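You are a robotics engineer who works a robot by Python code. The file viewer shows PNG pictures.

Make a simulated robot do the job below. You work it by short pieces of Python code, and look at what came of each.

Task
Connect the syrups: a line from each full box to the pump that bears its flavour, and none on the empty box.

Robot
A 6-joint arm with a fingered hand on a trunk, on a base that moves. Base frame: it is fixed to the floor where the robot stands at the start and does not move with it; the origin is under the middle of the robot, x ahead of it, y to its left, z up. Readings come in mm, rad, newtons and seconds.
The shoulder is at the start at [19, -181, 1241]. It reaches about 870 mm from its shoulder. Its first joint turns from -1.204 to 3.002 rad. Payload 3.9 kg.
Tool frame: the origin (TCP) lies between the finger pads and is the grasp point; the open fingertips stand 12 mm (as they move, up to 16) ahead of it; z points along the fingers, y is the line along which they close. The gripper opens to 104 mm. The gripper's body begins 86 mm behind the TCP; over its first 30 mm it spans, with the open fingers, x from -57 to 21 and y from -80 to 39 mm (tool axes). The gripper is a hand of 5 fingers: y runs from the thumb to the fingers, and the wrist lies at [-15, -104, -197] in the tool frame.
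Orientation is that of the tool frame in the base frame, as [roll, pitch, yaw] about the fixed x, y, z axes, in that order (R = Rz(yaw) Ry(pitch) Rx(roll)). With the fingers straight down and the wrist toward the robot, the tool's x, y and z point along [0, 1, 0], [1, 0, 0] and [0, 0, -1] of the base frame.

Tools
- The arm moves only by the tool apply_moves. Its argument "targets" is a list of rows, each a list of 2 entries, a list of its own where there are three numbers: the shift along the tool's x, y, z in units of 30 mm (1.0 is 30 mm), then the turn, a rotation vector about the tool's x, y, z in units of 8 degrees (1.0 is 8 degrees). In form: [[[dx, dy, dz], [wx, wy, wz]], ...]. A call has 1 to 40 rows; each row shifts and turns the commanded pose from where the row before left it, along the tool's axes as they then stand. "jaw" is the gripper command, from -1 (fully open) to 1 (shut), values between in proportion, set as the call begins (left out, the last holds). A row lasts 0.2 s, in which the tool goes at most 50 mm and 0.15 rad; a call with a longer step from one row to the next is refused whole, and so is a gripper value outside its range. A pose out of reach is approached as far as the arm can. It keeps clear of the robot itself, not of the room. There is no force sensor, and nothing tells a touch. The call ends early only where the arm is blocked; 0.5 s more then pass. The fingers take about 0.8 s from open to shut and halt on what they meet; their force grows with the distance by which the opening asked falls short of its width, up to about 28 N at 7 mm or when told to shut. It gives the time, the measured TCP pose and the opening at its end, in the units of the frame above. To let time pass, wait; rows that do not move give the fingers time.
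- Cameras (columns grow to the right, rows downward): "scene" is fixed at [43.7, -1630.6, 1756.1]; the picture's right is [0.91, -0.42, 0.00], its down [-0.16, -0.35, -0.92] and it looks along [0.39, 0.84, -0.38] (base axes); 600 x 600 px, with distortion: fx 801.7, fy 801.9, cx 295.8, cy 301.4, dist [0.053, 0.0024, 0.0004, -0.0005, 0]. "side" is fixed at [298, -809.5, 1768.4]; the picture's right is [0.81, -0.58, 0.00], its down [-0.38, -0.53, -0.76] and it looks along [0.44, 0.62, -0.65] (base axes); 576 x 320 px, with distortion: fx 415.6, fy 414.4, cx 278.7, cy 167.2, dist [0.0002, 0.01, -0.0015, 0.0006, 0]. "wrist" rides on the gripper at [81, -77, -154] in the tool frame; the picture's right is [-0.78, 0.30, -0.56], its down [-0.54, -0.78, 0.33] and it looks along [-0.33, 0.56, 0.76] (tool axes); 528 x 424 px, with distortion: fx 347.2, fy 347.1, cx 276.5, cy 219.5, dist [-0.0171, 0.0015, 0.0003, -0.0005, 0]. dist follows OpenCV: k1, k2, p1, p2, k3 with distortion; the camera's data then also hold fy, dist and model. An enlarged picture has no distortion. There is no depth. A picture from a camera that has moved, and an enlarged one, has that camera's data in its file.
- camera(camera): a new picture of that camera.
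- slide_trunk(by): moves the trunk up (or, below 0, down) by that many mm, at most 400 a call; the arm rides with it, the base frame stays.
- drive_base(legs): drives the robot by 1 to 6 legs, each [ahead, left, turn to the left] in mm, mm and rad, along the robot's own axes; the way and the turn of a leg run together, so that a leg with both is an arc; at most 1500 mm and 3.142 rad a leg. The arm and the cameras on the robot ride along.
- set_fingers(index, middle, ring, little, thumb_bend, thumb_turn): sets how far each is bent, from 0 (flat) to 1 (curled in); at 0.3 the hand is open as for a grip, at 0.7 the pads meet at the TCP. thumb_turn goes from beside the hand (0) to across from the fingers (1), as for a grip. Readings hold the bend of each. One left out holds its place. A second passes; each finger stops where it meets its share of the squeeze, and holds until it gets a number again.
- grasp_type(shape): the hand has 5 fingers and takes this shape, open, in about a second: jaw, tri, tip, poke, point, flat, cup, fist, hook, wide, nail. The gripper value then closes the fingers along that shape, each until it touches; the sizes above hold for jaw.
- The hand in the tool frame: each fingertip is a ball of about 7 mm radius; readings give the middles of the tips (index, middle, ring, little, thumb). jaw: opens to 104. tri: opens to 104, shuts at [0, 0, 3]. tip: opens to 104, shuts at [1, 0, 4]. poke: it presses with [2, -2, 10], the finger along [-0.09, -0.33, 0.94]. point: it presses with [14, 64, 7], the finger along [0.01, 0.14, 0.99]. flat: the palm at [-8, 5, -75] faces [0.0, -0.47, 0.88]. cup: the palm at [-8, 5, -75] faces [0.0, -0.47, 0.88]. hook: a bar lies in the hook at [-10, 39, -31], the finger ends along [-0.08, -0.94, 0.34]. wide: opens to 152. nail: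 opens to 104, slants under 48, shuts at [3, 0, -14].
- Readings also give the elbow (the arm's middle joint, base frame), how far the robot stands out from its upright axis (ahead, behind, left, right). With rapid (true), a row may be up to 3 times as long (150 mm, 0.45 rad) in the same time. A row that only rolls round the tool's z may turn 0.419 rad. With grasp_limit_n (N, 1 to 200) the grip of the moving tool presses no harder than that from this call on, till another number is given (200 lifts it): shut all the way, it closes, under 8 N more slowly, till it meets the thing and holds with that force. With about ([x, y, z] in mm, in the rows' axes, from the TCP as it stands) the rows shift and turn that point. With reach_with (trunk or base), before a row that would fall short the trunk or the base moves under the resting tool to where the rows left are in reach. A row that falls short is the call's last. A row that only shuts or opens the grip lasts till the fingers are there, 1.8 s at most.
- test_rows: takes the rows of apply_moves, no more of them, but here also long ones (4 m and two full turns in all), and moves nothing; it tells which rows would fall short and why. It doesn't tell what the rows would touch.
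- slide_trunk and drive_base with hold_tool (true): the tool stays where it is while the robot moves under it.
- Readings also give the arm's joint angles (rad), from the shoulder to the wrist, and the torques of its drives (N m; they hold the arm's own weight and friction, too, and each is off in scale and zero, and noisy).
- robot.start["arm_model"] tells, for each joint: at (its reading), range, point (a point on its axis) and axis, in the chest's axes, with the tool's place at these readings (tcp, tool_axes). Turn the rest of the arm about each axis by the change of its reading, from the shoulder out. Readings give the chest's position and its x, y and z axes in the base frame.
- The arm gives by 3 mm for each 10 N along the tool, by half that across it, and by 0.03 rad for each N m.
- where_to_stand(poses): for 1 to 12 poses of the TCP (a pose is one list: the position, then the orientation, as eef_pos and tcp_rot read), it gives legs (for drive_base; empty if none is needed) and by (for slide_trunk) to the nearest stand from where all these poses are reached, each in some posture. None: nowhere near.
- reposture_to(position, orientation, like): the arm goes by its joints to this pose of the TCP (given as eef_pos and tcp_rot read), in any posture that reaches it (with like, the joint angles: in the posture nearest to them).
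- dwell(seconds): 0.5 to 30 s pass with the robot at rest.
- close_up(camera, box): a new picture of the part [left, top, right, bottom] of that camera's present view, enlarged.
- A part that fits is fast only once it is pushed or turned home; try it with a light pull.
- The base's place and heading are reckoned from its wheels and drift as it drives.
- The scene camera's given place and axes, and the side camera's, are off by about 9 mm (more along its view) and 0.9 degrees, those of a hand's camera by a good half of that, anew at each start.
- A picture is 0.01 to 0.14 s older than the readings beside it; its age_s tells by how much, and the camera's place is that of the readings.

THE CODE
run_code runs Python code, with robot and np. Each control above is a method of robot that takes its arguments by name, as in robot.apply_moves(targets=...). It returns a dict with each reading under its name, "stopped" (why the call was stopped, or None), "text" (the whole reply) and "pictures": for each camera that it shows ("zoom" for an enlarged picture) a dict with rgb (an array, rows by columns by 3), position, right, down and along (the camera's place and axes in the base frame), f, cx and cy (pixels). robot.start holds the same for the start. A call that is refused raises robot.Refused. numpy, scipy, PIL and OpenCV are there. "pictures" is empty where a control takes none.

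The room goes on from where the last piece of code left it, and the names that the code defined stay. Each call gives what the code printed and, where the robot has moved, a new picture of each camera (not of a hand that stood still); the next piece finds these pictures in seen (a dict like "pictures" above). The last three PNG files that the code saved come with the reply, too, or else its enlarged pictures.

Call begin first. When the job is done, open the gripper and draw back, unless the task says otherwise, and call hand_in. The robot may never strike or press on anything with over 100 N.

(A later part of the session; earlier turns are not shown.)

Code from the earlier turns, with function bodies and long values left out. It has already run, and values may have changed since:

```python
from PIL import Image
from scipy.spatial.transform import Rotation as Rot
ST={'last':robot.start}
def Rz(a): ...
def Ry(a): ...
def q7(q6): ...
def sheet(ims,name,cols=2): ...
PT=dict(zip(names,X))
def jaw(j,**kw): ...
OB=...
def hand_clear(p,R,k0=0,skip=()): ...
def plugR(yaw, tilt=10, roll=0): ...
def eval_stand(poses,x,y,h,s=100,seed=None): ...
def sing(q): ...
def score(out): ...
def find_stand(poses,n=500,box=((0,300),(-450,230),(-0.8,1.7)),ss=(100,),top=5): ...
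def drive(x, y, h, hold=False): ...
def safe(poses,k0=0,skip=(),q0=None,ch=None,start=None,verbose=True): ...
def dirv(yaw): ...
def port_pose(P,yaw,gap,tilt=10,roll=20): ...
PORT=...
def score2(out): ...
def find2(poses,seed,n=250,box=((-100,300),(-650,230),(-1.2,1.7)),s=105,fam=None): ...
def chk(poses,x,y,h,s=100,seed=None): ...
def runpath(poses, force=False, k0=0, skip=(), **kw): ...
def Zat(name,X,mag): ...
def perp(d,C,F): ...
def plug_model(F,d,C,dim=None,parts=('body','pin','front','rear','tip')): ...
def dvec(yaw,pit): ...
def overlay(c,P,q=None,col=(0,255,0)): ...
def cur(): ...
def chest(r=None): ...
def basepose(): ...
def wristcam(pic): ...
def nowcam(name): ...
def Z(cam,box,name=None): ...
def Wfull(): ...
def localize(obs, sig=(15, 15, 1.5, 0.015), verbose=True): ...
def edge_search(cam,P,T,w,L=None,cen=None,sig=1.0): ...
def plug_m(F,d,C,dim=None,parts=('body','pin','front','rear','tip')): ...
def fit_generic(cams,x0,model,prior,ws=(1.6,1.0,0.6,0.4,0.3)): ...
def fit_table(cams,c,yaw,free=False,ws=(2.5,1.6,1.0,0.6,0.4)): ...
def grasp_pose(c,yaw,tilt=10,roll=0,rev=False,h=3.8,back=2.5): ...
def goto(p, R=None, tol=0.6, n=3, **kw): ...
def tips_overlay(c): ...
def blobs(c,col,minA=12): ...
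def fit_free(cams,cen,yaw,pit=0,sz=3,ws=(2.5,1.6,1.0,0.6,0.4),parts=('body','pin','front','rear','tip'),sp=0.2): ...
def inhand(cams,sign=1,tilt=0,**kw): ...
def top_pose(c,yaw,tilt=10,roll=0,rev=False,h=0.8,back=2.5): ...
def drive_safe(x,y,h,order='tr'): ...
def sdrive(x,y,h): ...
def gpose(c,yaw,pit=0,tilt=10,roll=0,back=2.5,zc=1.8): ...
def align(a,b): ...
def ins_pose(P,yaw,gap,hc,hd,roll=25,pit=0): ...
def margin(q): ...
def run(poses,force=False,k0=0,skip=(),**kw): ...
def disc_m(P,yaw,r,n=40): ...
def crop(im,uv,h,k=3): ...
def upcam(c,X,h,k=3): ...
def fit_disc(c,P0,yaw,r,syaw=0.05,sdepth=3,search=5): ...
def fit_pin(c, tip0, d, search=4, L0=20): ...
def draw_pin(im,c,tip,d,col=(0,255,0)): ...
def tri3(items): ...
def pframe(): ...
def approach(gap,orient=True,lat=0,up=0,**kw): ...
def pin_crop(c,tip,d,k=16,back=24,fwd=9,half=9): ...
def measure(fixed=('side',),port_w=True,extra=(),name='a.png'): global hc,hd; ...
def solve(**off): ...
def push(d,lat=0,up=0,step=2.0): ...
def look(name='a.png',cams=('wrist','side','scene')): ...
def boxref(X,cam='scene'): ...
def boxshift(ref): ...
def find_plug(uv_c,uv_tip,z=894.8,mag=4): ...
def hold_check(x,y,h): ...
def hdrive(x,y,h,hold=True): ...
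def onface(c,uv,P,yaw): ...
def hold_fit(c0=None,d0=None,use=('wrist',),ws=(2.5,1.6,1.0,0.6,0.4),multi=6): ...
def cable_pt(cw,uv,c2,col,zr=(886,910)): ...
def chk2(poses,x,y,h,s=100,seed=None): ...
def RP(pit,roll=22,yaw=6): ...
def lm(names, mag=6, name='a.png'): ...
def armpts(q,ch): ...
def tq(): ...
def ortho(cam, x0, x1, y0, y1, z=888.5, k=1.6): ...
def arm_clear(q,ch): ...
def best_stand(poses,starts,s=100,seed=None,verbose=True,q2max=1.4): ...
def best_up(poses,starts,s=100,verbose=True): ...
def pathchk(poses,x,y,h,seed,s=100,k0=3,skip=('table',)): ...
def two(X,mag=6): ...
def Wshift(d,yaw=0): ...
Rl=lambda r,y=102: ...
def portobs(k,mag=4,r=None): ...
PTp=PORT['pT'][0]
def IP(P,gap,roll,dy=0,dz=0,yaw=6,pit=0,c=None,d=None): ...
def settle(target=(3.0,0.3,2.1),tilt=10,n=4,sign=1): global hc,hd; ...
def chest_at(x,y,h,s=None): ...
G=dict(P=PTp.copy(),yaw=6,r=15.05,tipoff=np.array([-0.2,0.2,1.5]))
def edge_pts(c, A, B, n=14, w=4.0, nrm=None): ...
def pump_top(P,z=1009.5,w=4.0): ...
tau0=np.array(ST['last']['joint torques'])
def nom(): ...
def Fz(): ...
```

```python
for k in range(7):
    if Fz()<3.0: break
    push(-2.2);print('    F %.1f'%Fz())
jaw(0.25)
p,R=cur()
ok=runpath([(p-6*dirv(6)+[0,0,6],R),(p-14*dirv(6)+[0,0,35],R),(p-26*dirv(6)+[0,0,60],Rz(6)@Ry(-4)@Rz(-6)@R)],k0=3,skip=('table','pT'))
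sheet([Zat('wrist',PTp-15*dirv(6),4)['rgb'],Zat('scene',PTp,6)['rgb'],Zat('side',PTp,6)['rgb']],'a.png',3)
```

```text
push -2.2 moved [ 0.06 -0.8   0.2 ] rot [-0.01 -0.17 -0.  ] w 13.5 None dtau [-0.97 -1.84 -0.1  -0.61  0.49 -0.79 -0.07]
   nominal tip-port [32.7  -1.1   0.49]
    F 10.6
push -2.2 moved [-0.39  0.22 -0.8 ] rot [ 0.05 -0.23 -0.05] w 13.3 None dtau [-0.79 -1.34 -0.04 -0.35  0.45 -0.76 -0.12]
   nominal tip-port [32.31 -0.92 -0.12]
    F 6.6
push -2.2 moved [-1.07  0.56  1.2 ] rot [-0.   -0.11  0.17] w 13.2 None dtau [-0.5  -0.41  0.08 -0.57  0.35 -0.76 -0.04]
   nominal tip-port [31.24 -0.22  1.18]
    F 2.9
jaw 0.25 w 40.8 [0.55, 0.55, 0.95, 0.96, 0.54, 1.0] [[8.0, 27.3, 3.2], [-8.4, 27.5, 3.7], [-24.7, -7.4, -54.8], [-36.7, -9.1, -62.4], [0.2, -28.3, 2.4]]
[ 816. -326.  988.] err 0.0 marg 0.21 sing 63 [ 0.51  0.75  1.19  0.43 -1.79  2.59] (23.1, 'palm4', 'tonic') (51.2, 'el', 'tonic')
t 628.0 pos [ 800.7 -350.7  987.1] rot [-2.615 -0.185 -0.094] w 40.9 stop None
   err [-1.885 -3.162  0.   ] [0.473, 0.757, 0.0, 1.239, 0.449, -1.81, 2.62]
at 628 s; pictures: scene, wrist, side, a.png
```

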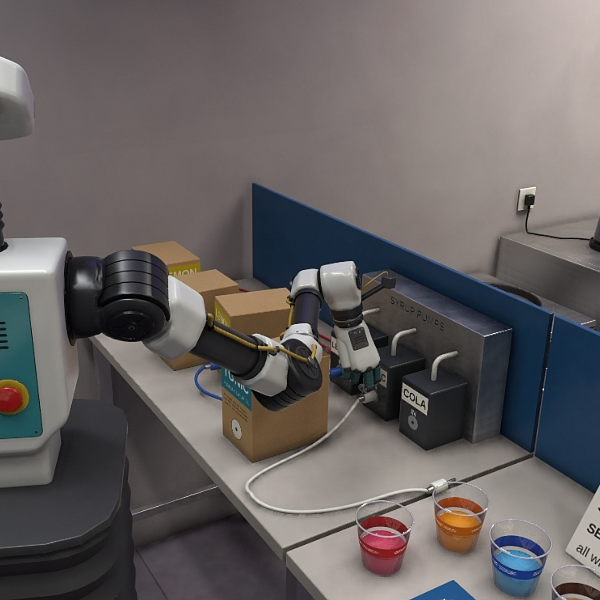

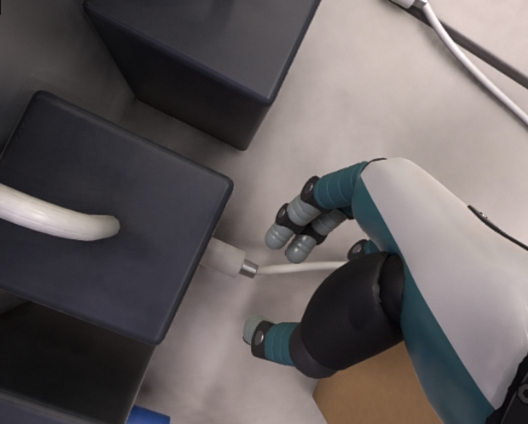

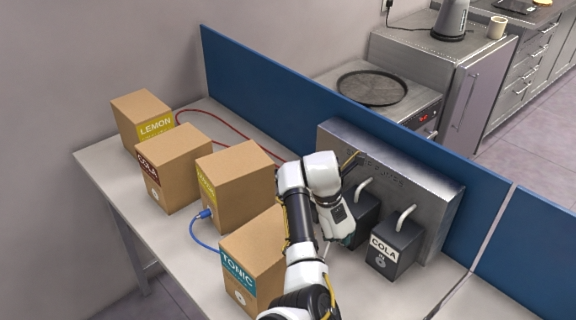

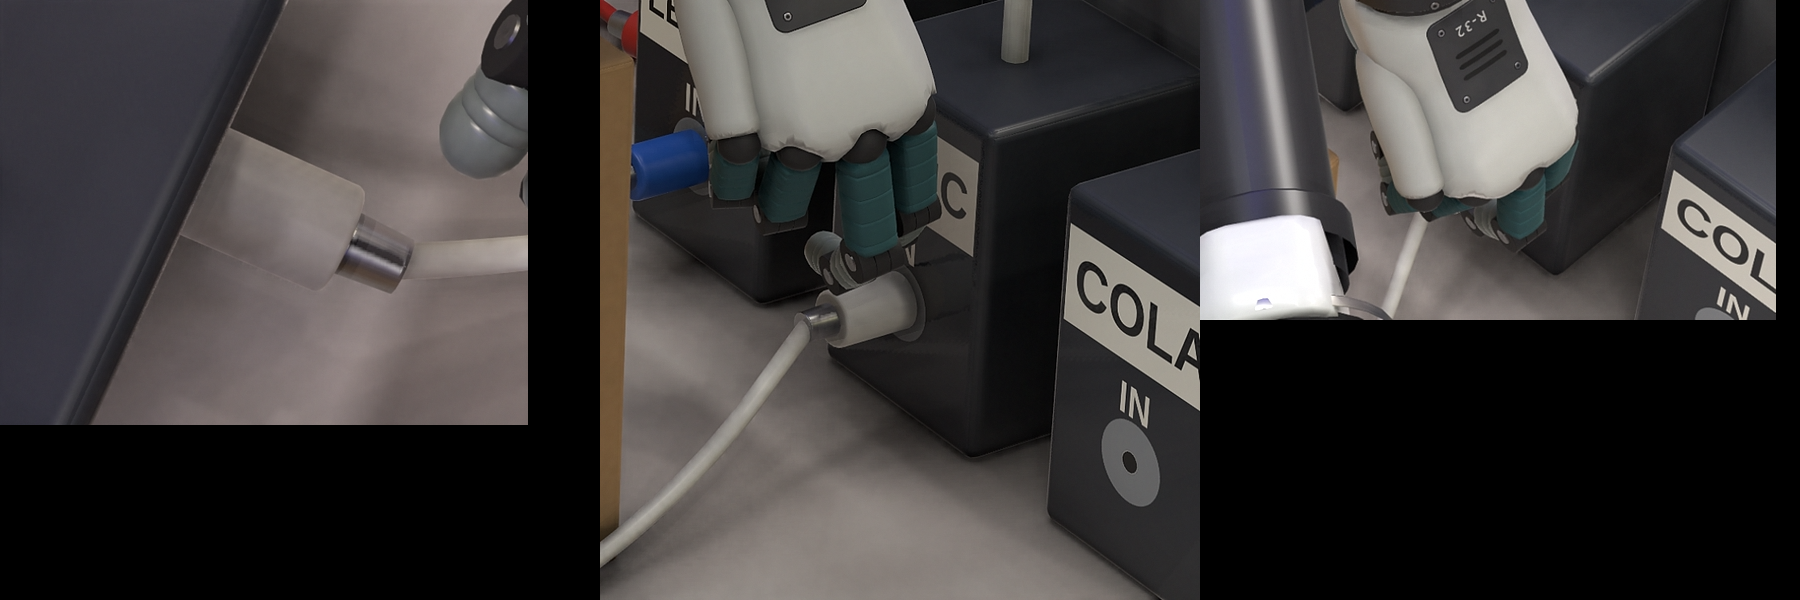

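```python
def seat(P,yaw,cams=('wrist',),name='a.png'):
    cs=[Zat(n,P-12*dirv(yaw),6) for n in cams]
    model=lambda x,c:plug_m(x[:3],dvec(x[3],x[4]),c['position'],None,('body','rear'))
    ims=[]
    for c in cs: ims.append(c['rgb'])
    sheet(ims,name,3);return cs
p,R=cur()
ok=runpath([(p+[-12,0,35],Rz(14)@Ry(-8)@Rz(-6)@R)],k0=3,skip=('table',))
cs=seat(PTp,6,('wrist','scene','side'))
```

```text
[ 802. -329. 1023.] err 0.0 marg 0.21 sing 67 [ 0.3   0.85  1.51  0.5  -1.77  2.65] (11.7, 'palm2', 'tonic') (69.1, 'fore', 'tonic')
t 628.9 pos [ 787.5 -350.4 1021.4] rot [-2.595 -0.323  0.043] w 40.9 stop None
   err [-1.199 -0.353 -0.7  ] [0.302, 0.848, 0.0, 1.524, 0.49, -1.787, 2.649]
at 629 s; pictures: scene, wrist, side, a.png
```

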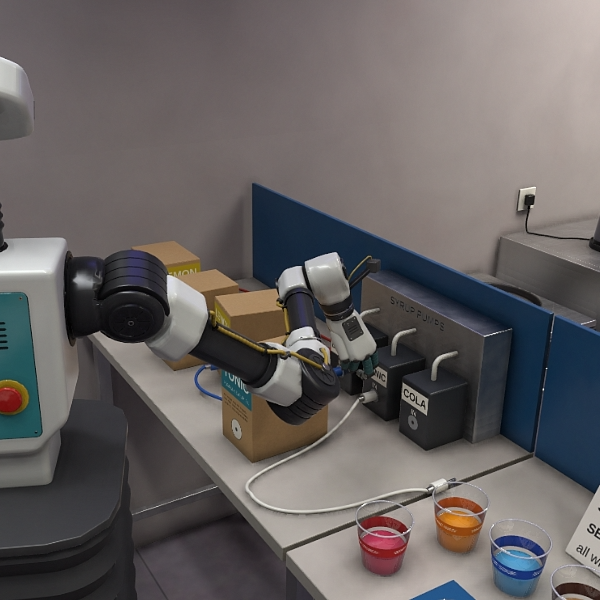

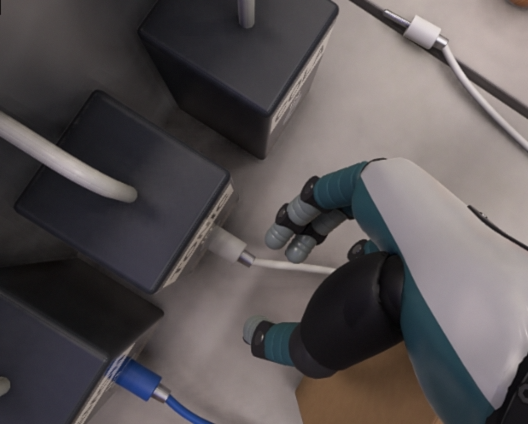

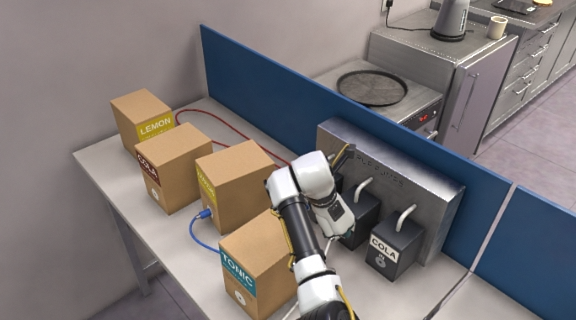

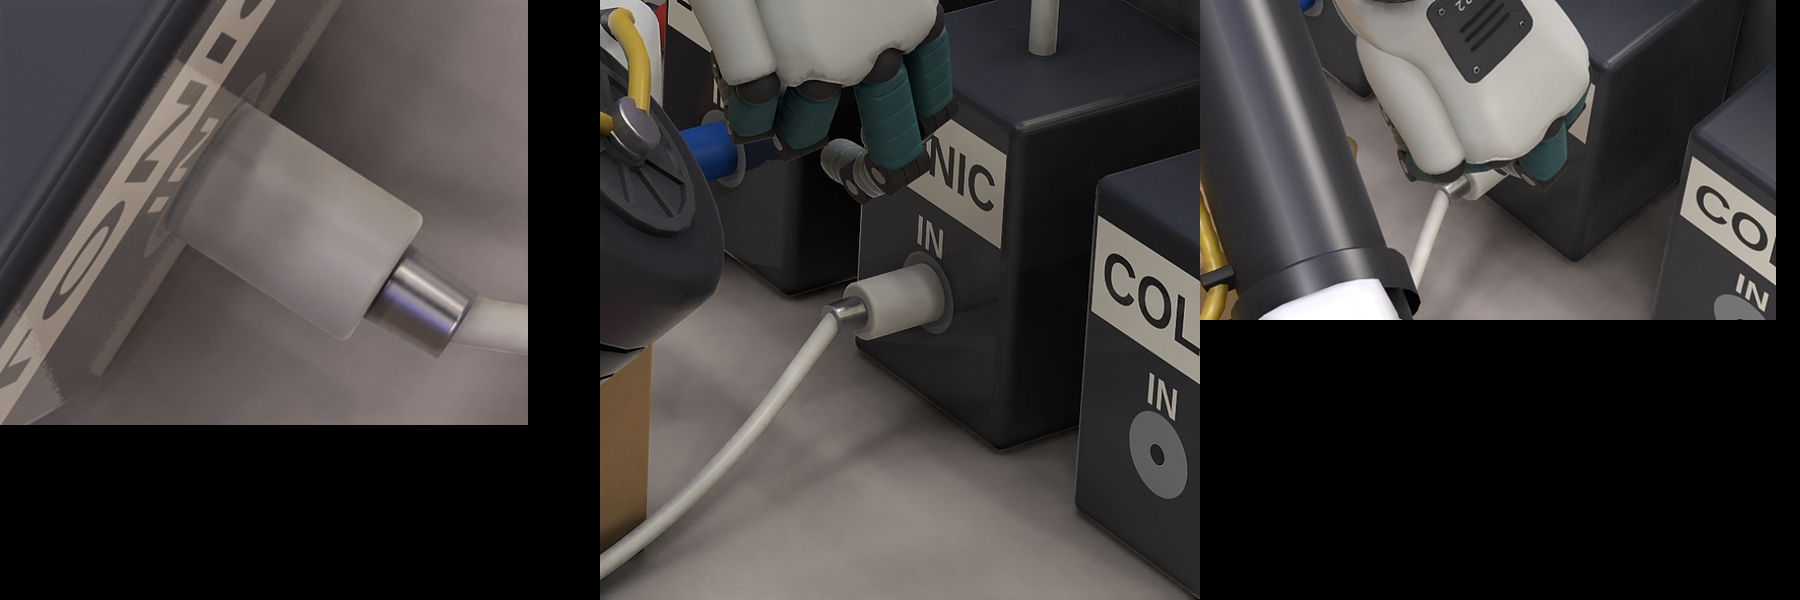

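```python
s=robot.camera(camera='scene')['pictures']['scene'];d=robot.camera(camera='side')['pictures']['side']
Image.fromarray(s['rgb']).resize((1000,1000),Image.LANCZOS).save('a.png');Image.fromarray(d['rgb']).resize((1152,640),Image.LANCZOS).save('b.png')
Image.fromarray(Wfull()['rgb']).save('c.png')
print(cur(),basepose())
```

```text
(array([ 800.988, -329.804, 1021.996]), array([[ 0.944,  0.243,  0.222],
       [ 0.088, -0.835,  0.543],
       [ 0.317, -0.493, -0.81 ]])) [ 101.644 -572.603    1.274]
at 629 s; pictures: a.png, b.png, c.png
```

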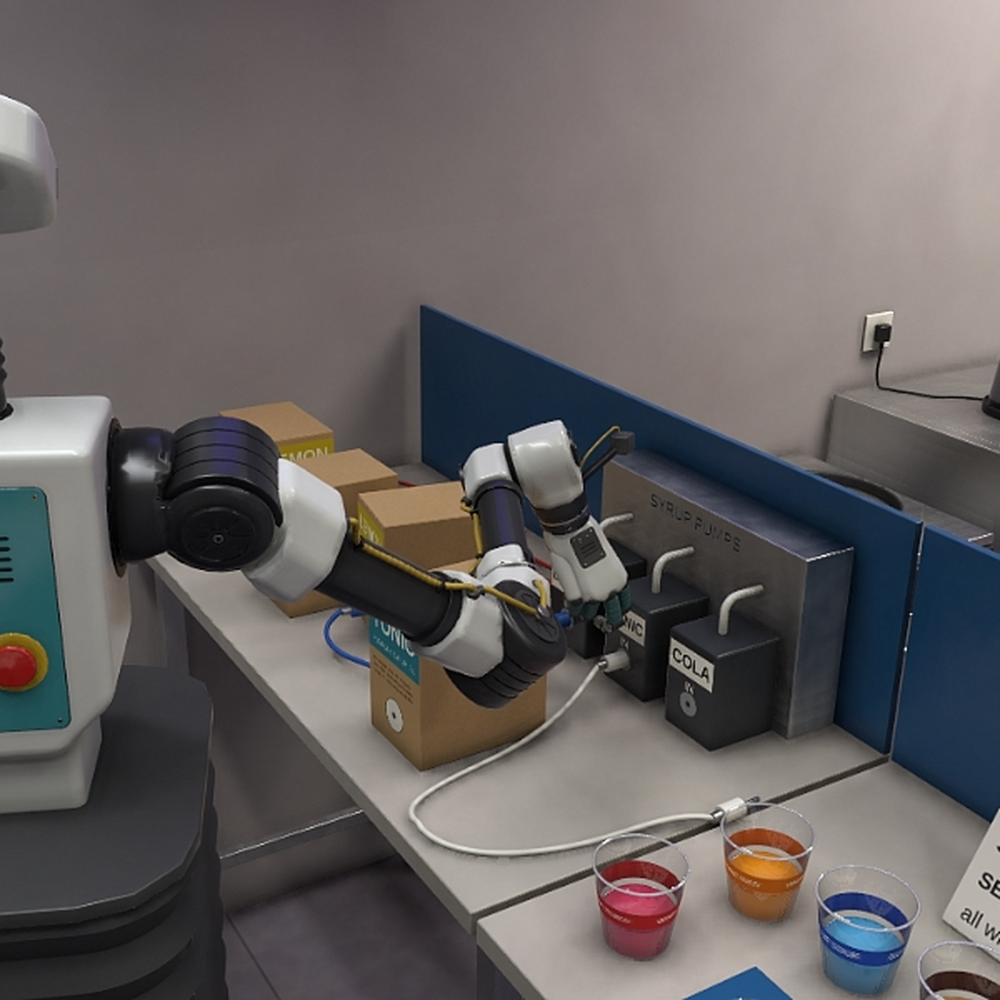

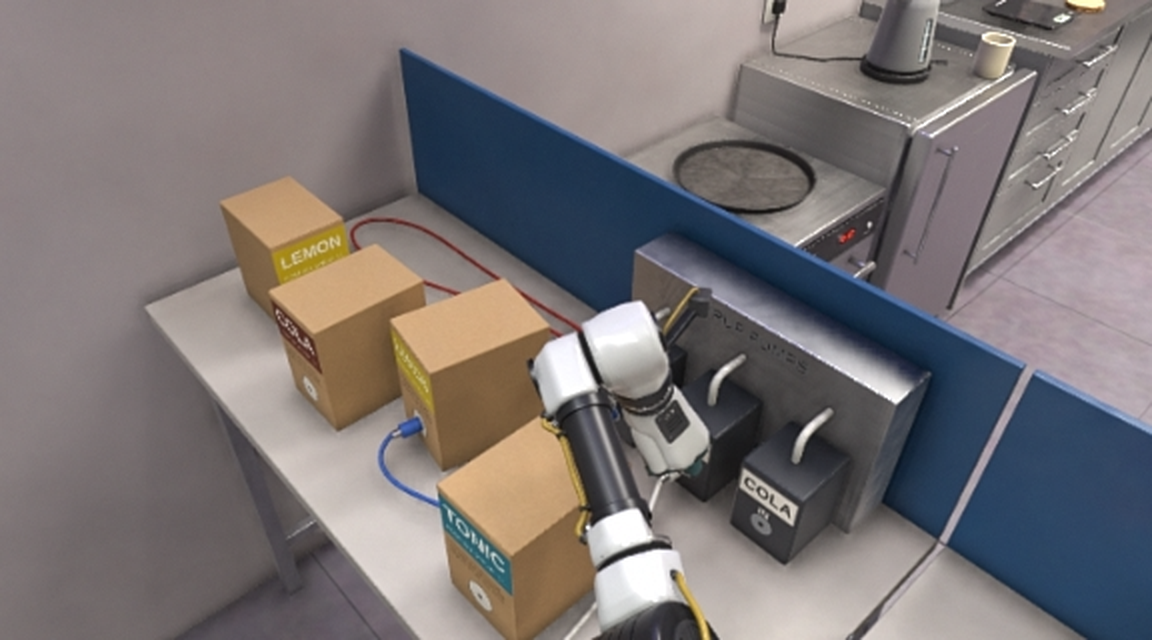

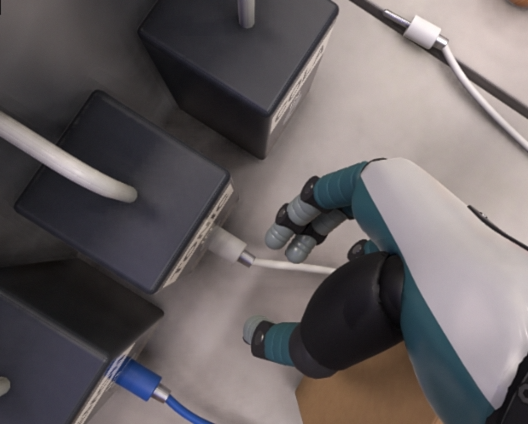

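```python
c0=np.array([816,-616,894.8])
cs=Zat('scene',c0+[14,0,0],6);cw=Zat('wrist',c0+[14,0,0],5)
cen,yw,o=fit_table([cs,cw],c0,6)
sheet(o,'a.png',2)
cen2,yw2,o2=fit_table([cs],c0,6)
print(ST['last']['joint angles'],ST['last'].keys())
print(robot.start['arm_model'])
```

```text
centre [ 820.2 -615.6  894.8] yaw 10.3 pitch -1.7 dims [10.3 29.5  3.1 29.7] inl [0.79, 0.23]
centre [ 819.6 -616.4  895.5] yaw 10.8 pitch -2.1 dims [10.3 29.5  3.1 29.7] inl [0.82]
[0.302, 0.848, 0.0, 1.524, 0.49, -1.787, 2.649] dict_keys(['stopped', 'text', 'time', 'eef_pos', 'tcp_rot', 'grip_width', 'shape', 'bend', 'fingertips', 'joint angles', 'joint torques', 'elbow', "joints allow a turn about the tool's z of", 'trunk travel left (down, up)', 'robot x, y, heading', 'stands out', 'chest position', 'chest axes', 'pictures'])
{'at': [0.64734, 1.76191, 0.0, 2.4192, 1.67203, -1.40708, 0.84142], 'range': [[-1.15192, 2.96706], [-0.40143, 2.56563], [0.0, 0.0], [0.03491, 2.51327], [-2.86234, 2.86234], [-2.00713, 2.00713], [-3.00197, 3.00197]], 'point': [[40.0, -107.1, 1.5], [40.0, -176.7, 1.7], [28.6, -274.2, 17.1], [25.9, -501.4, 71.1], [101.0, -449.2, 115.0], [263.2, -338.2, 202.4], [297.8, -338.4, 159.7]], 'axis': [[-0.0001, -1.0, 0.0037], [-0.7977, -0.0021, -0.603], [0.0, 0.0, 0.0], [-0.592, 0.1929, 0.7825], [0.6134, 0.7376, 0.2823], [0.5798, -0.6633, 0.4731], [0.629, -0.0046, -0.7774]], 'slides': [False, False, False, False, False, False, False], 'tcp': [374.4, -324.3, 8.8], 'tool_axes': [[-0.0004, 1.0, -0.0063], [0.9994, 0.0006, 0.0345], [0.0345, -0.0062, -0.9994]]}
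at 629 s; pictures: a.png
```

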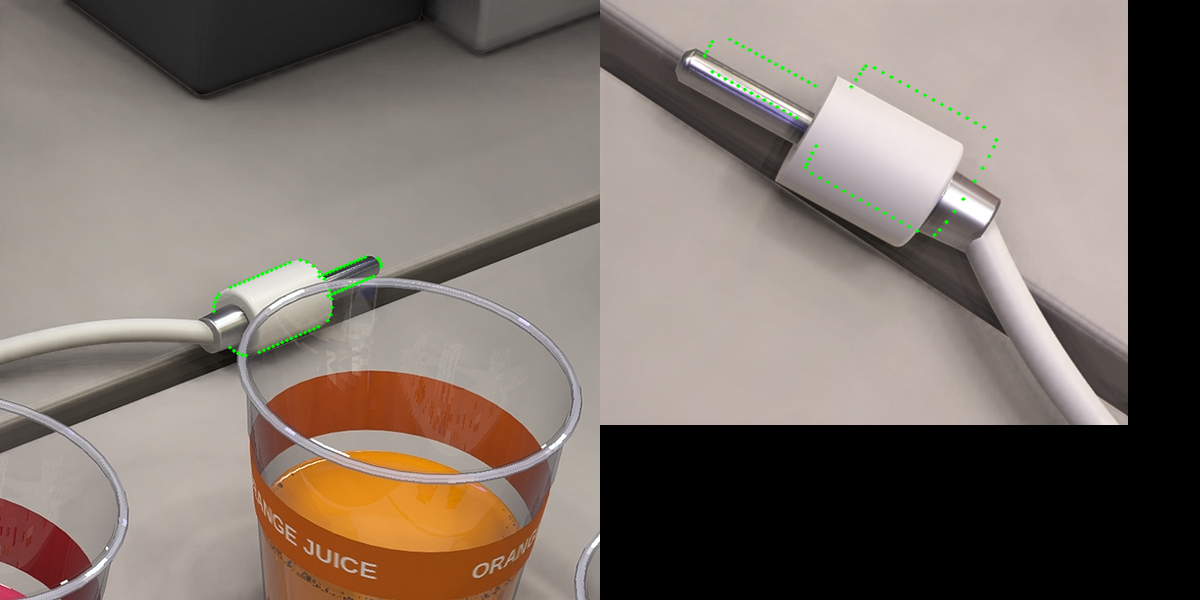

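```python
cW=np.array([820,-616,893.6]);yW=9
pg,Rg=gpose(cW,yW,0,10,0,3)
print(pg,hand_clear(pg,Rg,3,('table',)))
for st in [(160,-450,0.37),(150,-600,0.6),(150,-520,0.5)]:
    chk2([(pg+[0,0,130],Rg),(pg,Rg)],*st,seed=q7([0.3,0.85,1.5,0.5,-1.4,2.0]))
print(OB['cups'])
hc_=np.array([2.5,0.8,2.8]);hd_=np.array([0.985,0,0.174])
TPp=PORT['TP'][0]
poses=[IP(TPp,30,25,yaw=7),IP(TPp,-30,25,yaw=7)]
chk2(poses,-110,-6,0.46,seed=q7([0.3,0.85,1.5,0.5,-1.4,2.0]))
for p,R in poses:print(hand_clear(p,R,3))
```

```text
[ 816.728 -616.518  895.373] (21.2, 'pipM', 'cups')
stand 160 -450 0.37 base 92
    [ 817. -617. 1025.] e 0.0 [ 0.7   0.1   1.17 -0.6  -1.77  1.62] (95.6, 'el', 'tonic') 115 0.23
    [ 817. -617.  895.] e 0.0 [ 0.64  0.09  0.85 -0.6  -1.46  1.85] (62.9, 'fore', 'tonic') 84 0.34
stand 150 -600 0.6 base 70
    [ 817. -617. 1025.] e 0.0 [ 0.75  0.09  1.08 -0.63 -1.88  1.83] (109.0, 'fore', 'tonic') 106 0.13
    [ 817. -617.  895.] e 0.0 [ 0.7   0.07  0.74 -0.6  -1.57  2.06] (67.3, 'fore', 'tonic') 72 0.32
stand 150 -520 0.5 base 80
    [ 817. -617. 1025.] e 0.0 [ 0.71  0.12  1.15 -0.6  -1.84  1.72] (108.6, 'fore', 'tonic') 113 0.17
    [ 817. -617.  895.] e 0.0 [ 0.65  0.1   0.83 -0.58 -1.53  1.95] (64.7, 'fore', 'tonic') 81 0.35
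{'c': array([ 745., -900.,  932.]), 'R': array([[1., 0., 0.],
       [0., 1., 0.],
       [0., 0., 1.]]), 'h': array([165. , 205. ,  47.5])}
stand -110 -6 0.46 base 212
    [ 460. -343.  930.] e 0.0 [-0.14  1.02  1.67  0.76 -1.44  2.11] (124.4, 'fore', 'tonic') 56 0.56
    [ 520. -335.  930.] e 0.0 [ 0.24  0.79  1.35  0.53 -1.55  1.83] (59.4, 'fore', 'tonic') 77 0.46
(35.6, 'cam', 'tonic')
(0.6, 'pipI', 'tonic')
at 629 s; pictures: none, as the robot has not moved
```

```python
p,R=cur()
for st in [(150,-520,0.5),(150,-540,0.7),(130,-560,0.9)]:
    print(st);hold_check(*st)
Rm=plugR(9,10,10)
for st in [(150,-520,0.5)]:
    pathchk([(p,R),(np.array([800,-400,1060]),plugR(9,10,20)),(np.array([805,-560,1050]),Rm),(pg+[0,0,100],Rg),(pg,Rg)],*st,seed=ST['last']['joint angles'])
```

```text
(150, -520, 0.5)
hold check err 0.0 marg 0.03 sing 67 base 80 (27.3, 'el', 'tonic') [ 0.88 -0.22  0.93 -0.39 -1.59  2.1 ]
(150, -540, 0.7)
hold check err 0.0 marg 0.18 sing 67 base 76 (25.5, 'el', 'tonic') [ 0.79 -0.04  1.13 -0.3  -1.7   2.15]
(130, -560, 0.9)
hold check err 0.0 marg 0.19 sing 67 base 92 (30.7, 'el', 'tonic') [ 0.73  0.2   1.21 -0.14 -1.76  2.24]
stand 150 -520 0.5 base 80 first 0.0 [ 0.89 -0.22  0.91 -0.4  -1.58  2.1 ] (46.0, 'el', 'tonic') 90
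[ 800. -400. 1060.] err 0.0 marg 0.04 sing 84 [ 0.99 -0.15  0.88 -0.44 -1.85  2.  ] (20.3, 'palm2', 'tonic') (51.2, 'el', 'tonic')
[ 805. -560. 1050.] err 0.0 marg 0.06 sing 89 [ 0.77  0.07  1.22 -0.49 -1.94  1.75] (68.1, 'pipI', 'pC') (72.7, 'el', 'tonic')
[ 817. -617.  995.] err 0.0 marg 0.10 sing 107 [ 0.68  0.12  1.1  -0.59 -1.78  1.77] (38.1, 'pipM', 'cups') (88.6, 'fore', 'tonic')
[ 817. -617.  895.] err 0.0 marg 0.27 sing 81 [ 0.65  0.1   0.83 -0.58 -1.53  1.95] (21.2, 'pipM', 'cups') (64.1, 'fore', 'tonic')
at 629 s; pictures: none, as the robot has not moved
```

```python
ok=hdrive(145,-545,0.75)
if ok:
    ok=runpath([(np.array([795,-400,1045]),plugR(9,10,15)),(np.array([805,-560,1030]),plugR(9,10,0))])
print(cur()[0],basepose())
if ok: L=lm(['pC','pT','TtBR','TbBR','TbFR','TtFR'],5)
```

```text
hold check err 0.0 marg 0.18 sing 67 base 80 (26.4, 'el', 'tonic') [ 0.78  0.02  1.15 -0.26 -1.72  2.17]
  base [ 146.21 -546.47    0.77] tool [ 798.1 -319.1 1021.3] None
[ 795. -400. 1045.] err 0.0 marg 0.02 sing 104 [ 0.84  0.08  1.1  -0.38 -1.99  2.05] (12.6, 'palm2', 'tonic') (28.4, 'el', 'tonic')
[ 805. -560. 1030.] err 12.7 marg 0.00 sing 107 [ 0.58  0.3   1.34 -0.45 -2.01  1.86] (58.6, 'ti', 'pC') (45.1, 'el', 'tonic')
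NOT RUN
[ 798.056 -319.136 1021.296] [ 146.205 -546.466    0.766]
at 634 s; pictures: scene, wrist, side
```

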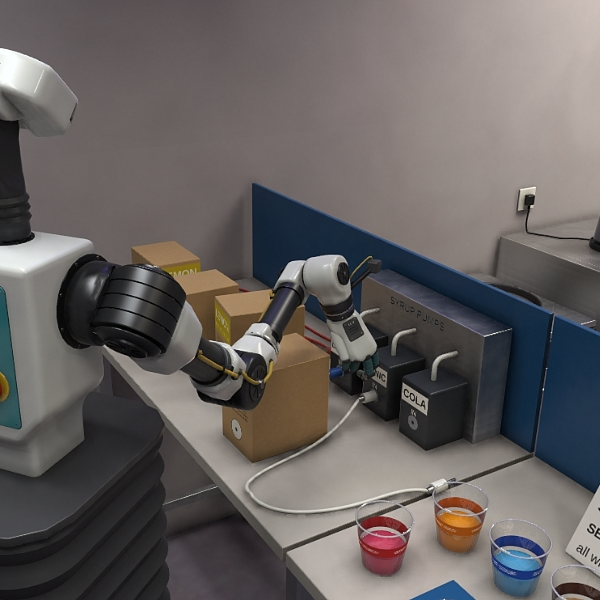

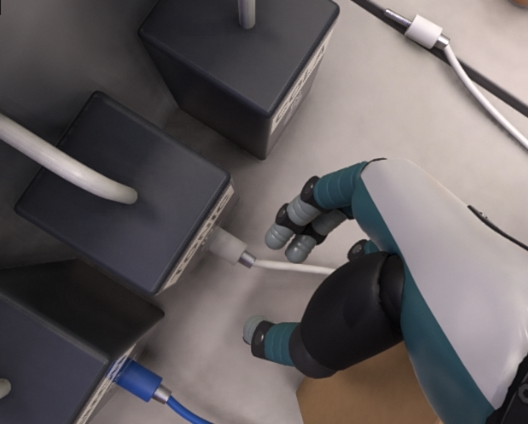

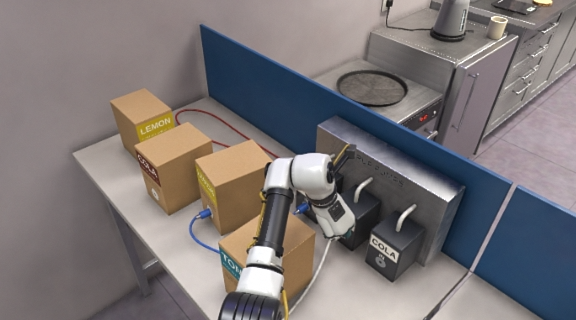

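```python
Wshift(np.array([801,-329.8,1022])-cur()[0],0)
print(np.degrees(Rot.from_matrix(cur()[1]@R.T).as_rotvec()))
Wshift(np.zeros(3),-np.degrees(Rot.from_matrix(cur()[1]@R.T).as_rotvec())[2])
print(basepose())
ok=runpath([(np.array([795,-400,1035]),plugR(9,12,28)),(np.array([800,-540,1010]),plugR(9,10,22))])
```

```text
[0.319 0.089 0.854]
[ 145.834 -547.391    0.752]
[ 795. -400. 1035.] err 0.0 marg 0.05 sing 114 [ 0.75  0.14  1.28 -0.13 -1.96  2.13] (20.5, 'palm2', 'tonic') (34.0, 'el', 'tonic')
[ 800. -540. 1010.] err 5.4 marg 0.00 sing 102 [ 0.5   0.43  1.51  0.08 -2.01  2.08] (53.5, 'pipI', 'pC') (66.0, 'el', 'tonic')
NOT RUN
at 634 s; pictures: none, as the robot has not moved
```

```python
for t in (12,20,28):
  for z in (1000,975):
    print(t,z);safe([(np.array([795,-400,1030]),plugR(9,t+4,26)),(np.array([795,-530,z]),plugR(9,t,15))],3)
```

```text
12 1000
[ 795. -400. 1030.] err 0.0 marg 0.09 sing 115 [ 0.71  0.11  1.3  -0.22 -1.92  2.16] (18.5, 'palm2', 'tonic') (31.4, 'el', 'tonic')
[ 795. -530. 1000.] err 0.0 marg 0.02 sing 116 [ 0.52  0.31  1.45 -0.17 -1.99  2.03] (54.7, 'pipI', 'pC') (53.8, 'el', 'tonic')
12 975
[ 795. -400. 1030.] err 0.0 marg 0.09 sing 115 [ 0.71  0.11  1.3  -0.22 -1.92  2.16] (18.5, 'palm2', 'tonic') (31.4, 'el', 'tonic')
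[ 795. -530.  975.] err 0.0 marg 0.07 sing 117 [ 0.49  0.3   1.41 -0.17 -1.93  2.05] (53.8, 'pipI', 'pC') (52.6, 'el', 'tonic')
20 1000
[ 795. -400. 1030.] err 0.0 marg 0.17 sing 118 [ 0.64  0.08  1.38 -0.31 -1.84  2.23] (16.0, 'palm2', 'tonic') (28.6, 'el', 'tonic')
[ 795. -530. 1000.] err 0.0 marg 0.09 sing 121 [ 0.44  0.3   1.54 -0.23 -1.92  2.12] (57.2, 'thbase', 'tonic') (47.8, 'el', 'tonic')
20 975
[ 795. -400. 1030.] err 0.0 marg 0.17 sing 118 [ 0.64  0.08  1.38 -0.31 -1.84  2.23] (16.0, 'palm2', 'tonic') (28.6, 'el', 'tonic')
[ 795. -530.  975.] err 0.0 marg 0.15 sing 124 [ 0.41  0.28  1.5  -0.24 -1.85  2.14] (55.5, 'thbase', 'tonic') (46.7, 'el', 'tonic')
28 1000
[ 795. -400. 1030.] err 0.0 marg 0.26 sing 121 [ 0.58  0.04  1.44 -0.42 -1.75  2.31] (13.5, 'palm2', 'tonic') (26.3, 'el', 'tonic')
[ 795. -530. 1000.] err 0.0 marg 0.18 sing 126 [ 0.37  0.27  1.61 -0.32 -1.82  2.2 ] (49.4, 'neck', 'tonic') (43.9, 'fore', 'tonic')
28 975
[ 795. -400. 1030.] err 0.0 marg 0.26 sing 121 [ 0.58  0.04  1.44 -0.42 -1.75  2.31] (13.5, 'palm2', 'tonic') (26.3, 'el', 'tonic')
[ 795. -530.  975.] err 0.0 marg 0.24 sing 128 [ 0.34  0.26  1.56 -0.32 -1.76  2.23] (46.6, 'neck', 'tonic') (42.3, 'fore', 'tonic')
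at 634 s; pictures: none, as the robot has not moved
```

```python
ok=runpath([(np.array([800,-400,1030]),plugR(9,22,26)),(np.array([795,-530,985]),plugR(9,20,15))],k0=3)
if ok: L=lm(['pC','pT','TtBR','TbBR','TbFR','TtFR'],5)
```

```text
[ 795. -530.  985.] err 0.0 marg 0.13 sing 123 [ 0.42  0.29  1.52 -0.24 -1.88  2.13] (52.6, 'pipI', 'pC') (48.2, 'el', 'tonic')
t 635.5 pos [ 771.8 -541.9  984.7] rot [-2.866 -0.34   0.028] w 40.9 stop None
   err [-0.295 -2.439  1.   ] [0.426, 0.284, 0.0, 1.531, -0.25, -1.89, 2.124]
pC [265.5 211.1] px/mm 6.4
pT not in view [-37.022 570.656]
TtBR not in view [ 255.681 1144.855]
TbBR not in view [226.148 550.928]
TbFR not in view [440.109 635.262]
TtFR not in view [1095.846 1587.92 ]
at 636 s; pictures: scene, wrist, side, a.png
```

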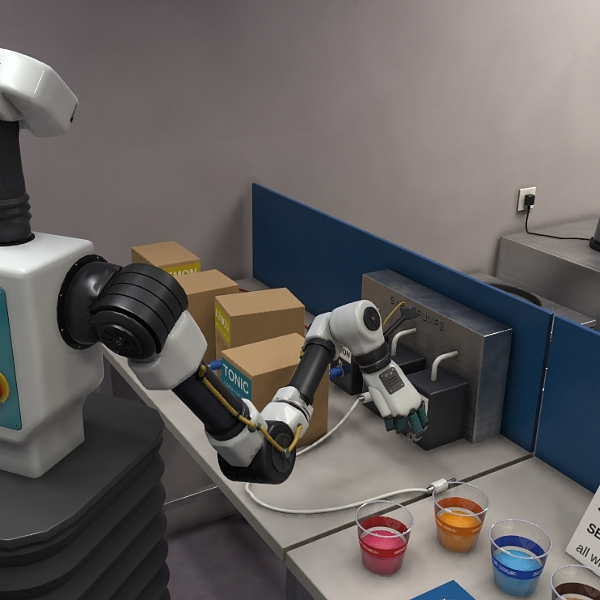

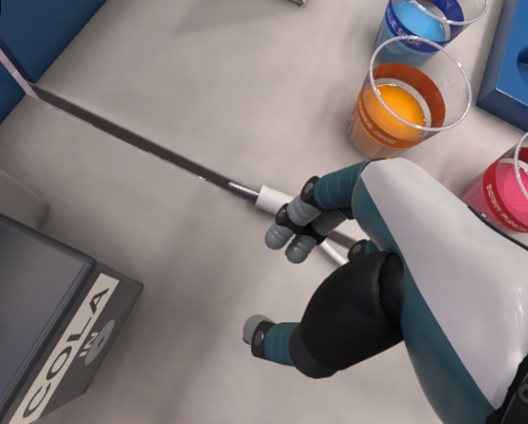

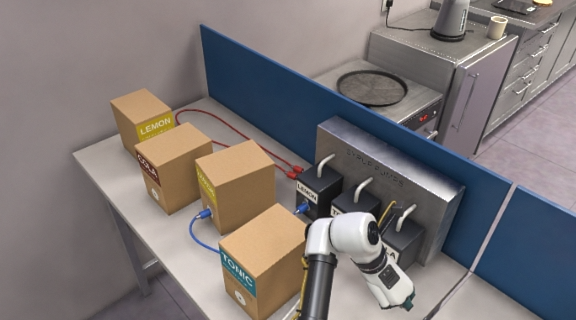

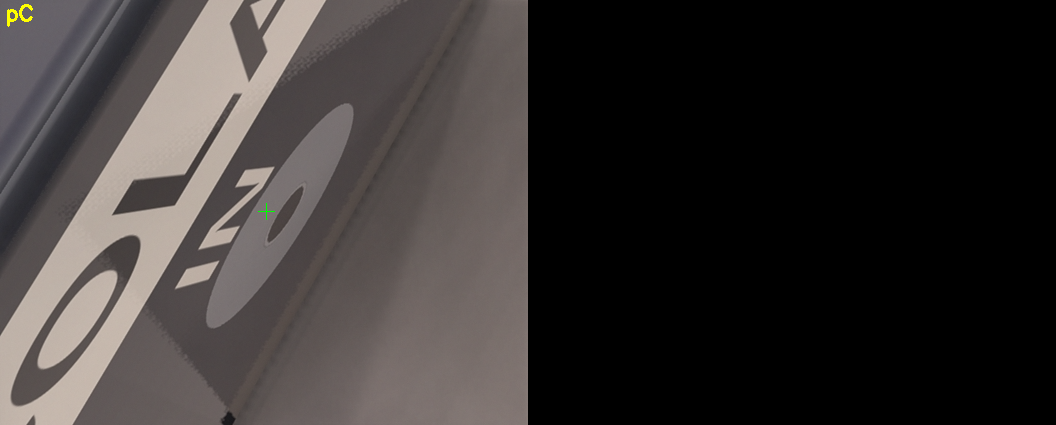

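```python
localize([(L['pC'][0],np.array([281,215.]),PT['pC'])],sig=(10,10,1,0.005))
p,R=cur()
ok=hdrive(150,-525,0.5)
print(cur()[0]-p,np.degrees(Rot.from_matrix(cur()[1]@R.T).as_rotvec()))
Wshift(p-cur()[0],0)
L=lm(['pC'],5)
```

```text
loc shift [1.9 0.6 0. ] yaw -0.00 res mm [-0. -0.]
hold check err 0.0 marg 0.13 sing 123 base 77 (66.9, 'fore', 'tonic') [ 0.59  0.01  1.31 -0.48 -1.73  1.95]
  base [ 150.21 -527.52    0.51] tool [ 796.6 -524.5  986.9] None
[-0.056  7.402  0.9  ] [-0.131  0.336  0.478]
pC [265.1 211.4] px/mm 6.4
at 638 s; pictures: scene, wrist, side, a.png
```

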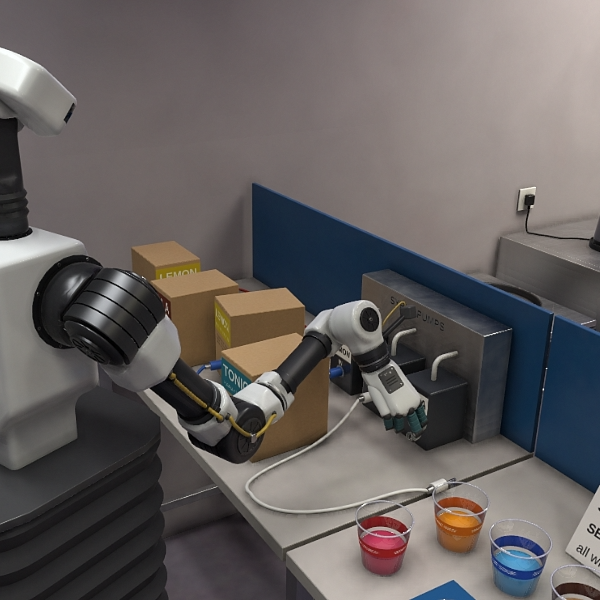

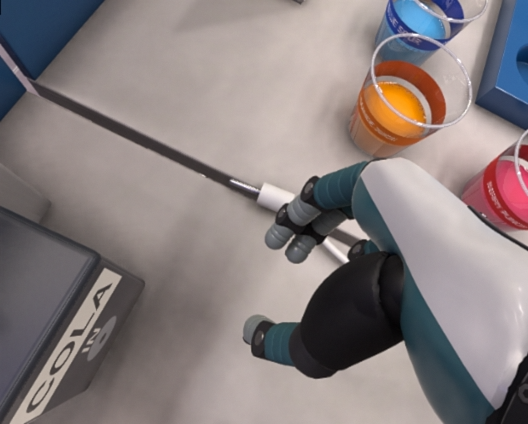

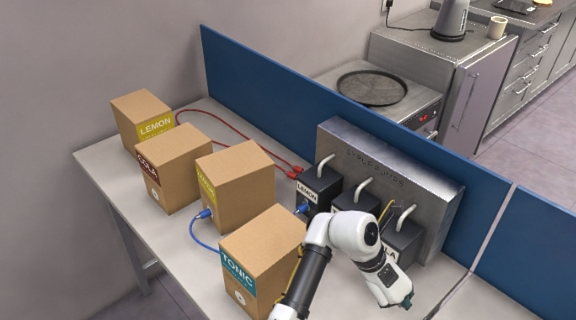

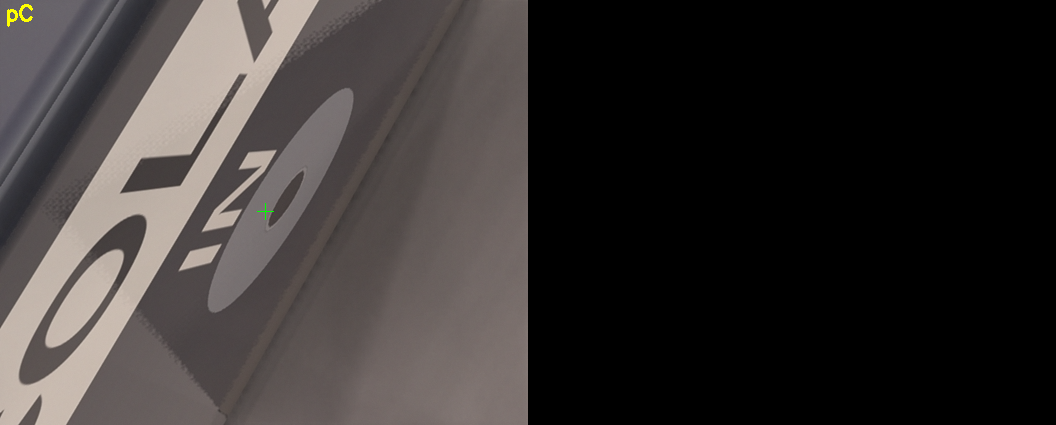

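```python
localize([(L['pC'][0],np.array([281,200.]),PT['pC'])],sig=(10,10,1,0.005))
pg,Rg=gpose(cW,yW,0,10,0,3)
ok=runpath([(pg+[-5,25,65],plugR(9,12,6)),(pg+[0,0,42],Rg)])
cs=Zat('scene',cW+[14,0,0],6);cw=Zat('wrist',cW+[14,0,0],3.6)
cen,yw,o=fit_table([cw],cW,yW,ws=(5,3.5,2.5,1.6,1.0,0.6,0.4))
sheet(o+[cs['rgb']],'a.png',2)
```

```text
loc shift [0.8 2.1 0. ] yaw 0.00 res mm [-0.  0.]
[ 817. -617.  937.] err 0.0 marg 0.32 sing 97 [ 0.64  0.11  0.99 -0.57 -1.66  1.87] (21.2, 'pipM', 'cups') (65.3, 'fore', 'tonic')
t 639.6 pos [ 789.1 -621.7  937.1] rot [ 3.14  -0.173  0.123] w 40.9 stop None
   err [0.827 0.181 0.138] [0.642, 0.103, 0.0, 0.984, -0.588, -1.66, 1.876]
centre [ 825.8 -612.4  895. ] yaw 11.2 pitch -0.6 dims [10.3 29.5  3.1 29.7] inl [0.88]
at 640 s; pictures: scene, wrist, side, a.png
```

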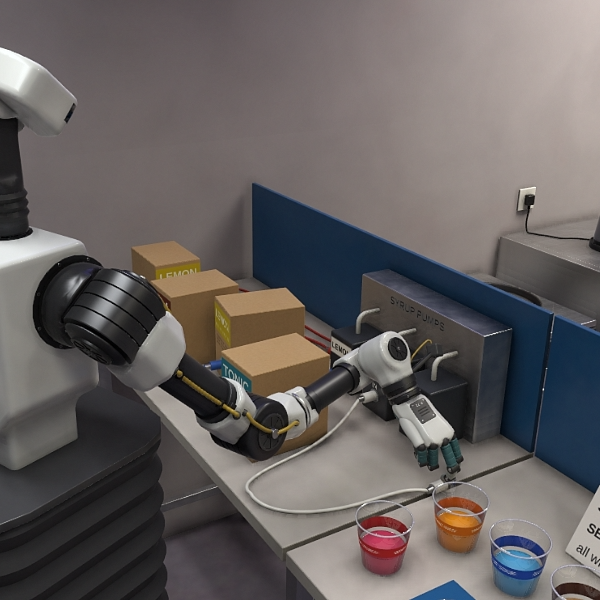

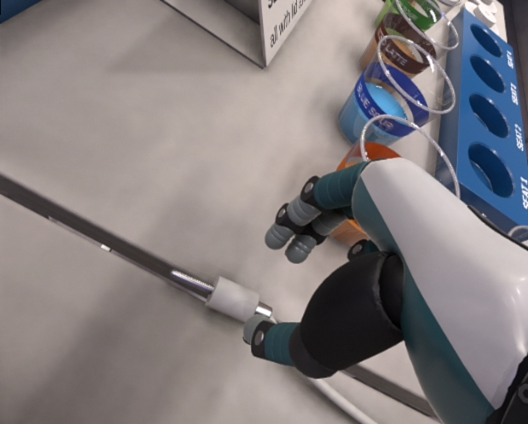

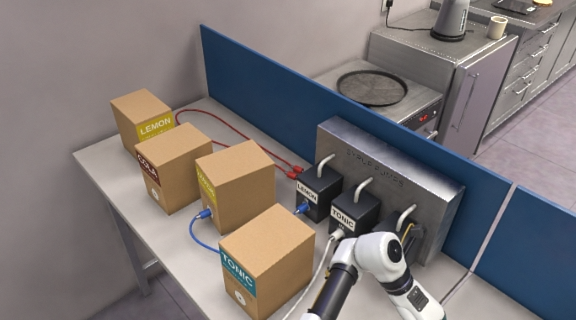

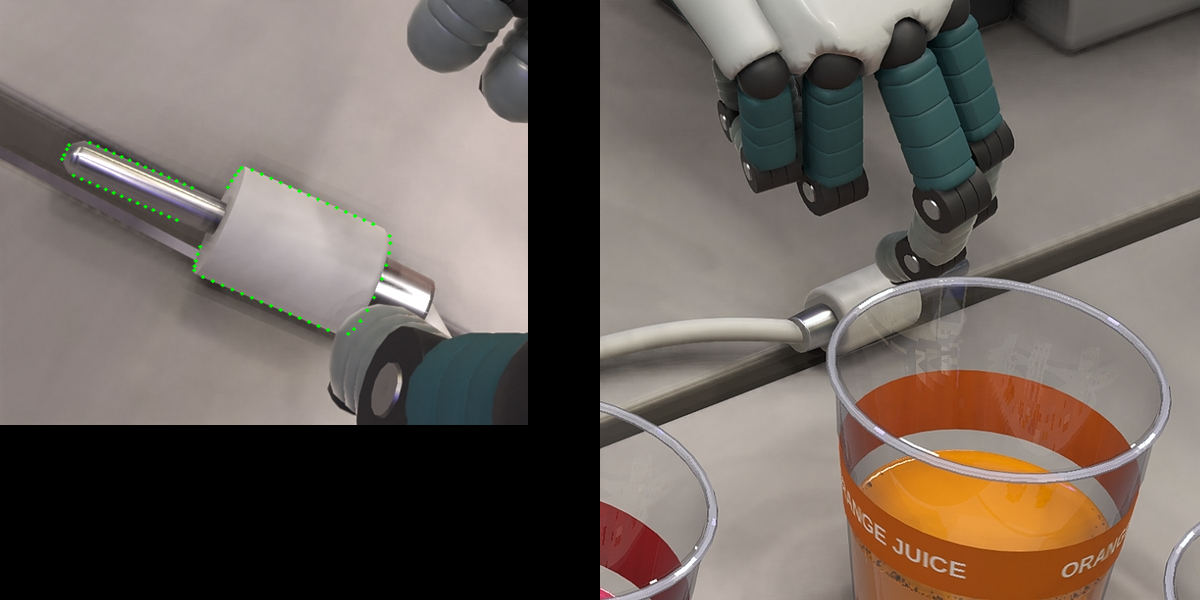

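```python
Wshift(np.array([820-825.8,-616+612.4,0]))
cW=np.array([820,-616,894.3]);yW=10.5
pg,Rg=gpose(cW,yW,0,10,0,3)
goto(pg+[0,0,22],Rg,step=12,n=1)
tau0=np.array(ST['last']['joint torques'])
goto(pg+[0,0,6],Rg,step=6,n=1)
p,R=cur()
hc,hd,o=hold_fit(R.T@(cW-p),R.T@dirv(yW));tq()
sheet(o+[Zat('scene',cW+[14,0,0],6)['rgb']],'a.png',2)
print(p+R@hc)
```

```text
goto 1 at [ 815.9 -616.3  916.9] err [-0.8  0.3 -1.2] [ 0.4 -0.1  0. ] w 40.9 None
goto 1 at [ 817.5 -617.2  903.5] err [ 0.7 -0.6  1.4] [-0.2 -0.1  0. ] w 40.9 None
  in tool: centre [ 0.6 -1.   9.5] tilt 12.1 side -0.1 tip [44.1 -1.1 18.9] inl [0.97]
   tau-tau0 [-0.15 -0.55  0.03  0.48  0.08 -0.12 -0.02] [8.0, 27.3, 3.2] [-8.4, 27.5, 3.7] [0.2, -28.3, 2.4]
[ 819.519 -615.858  894.217]
at 642 s; pictures: scene, wrist, side, a.png
```

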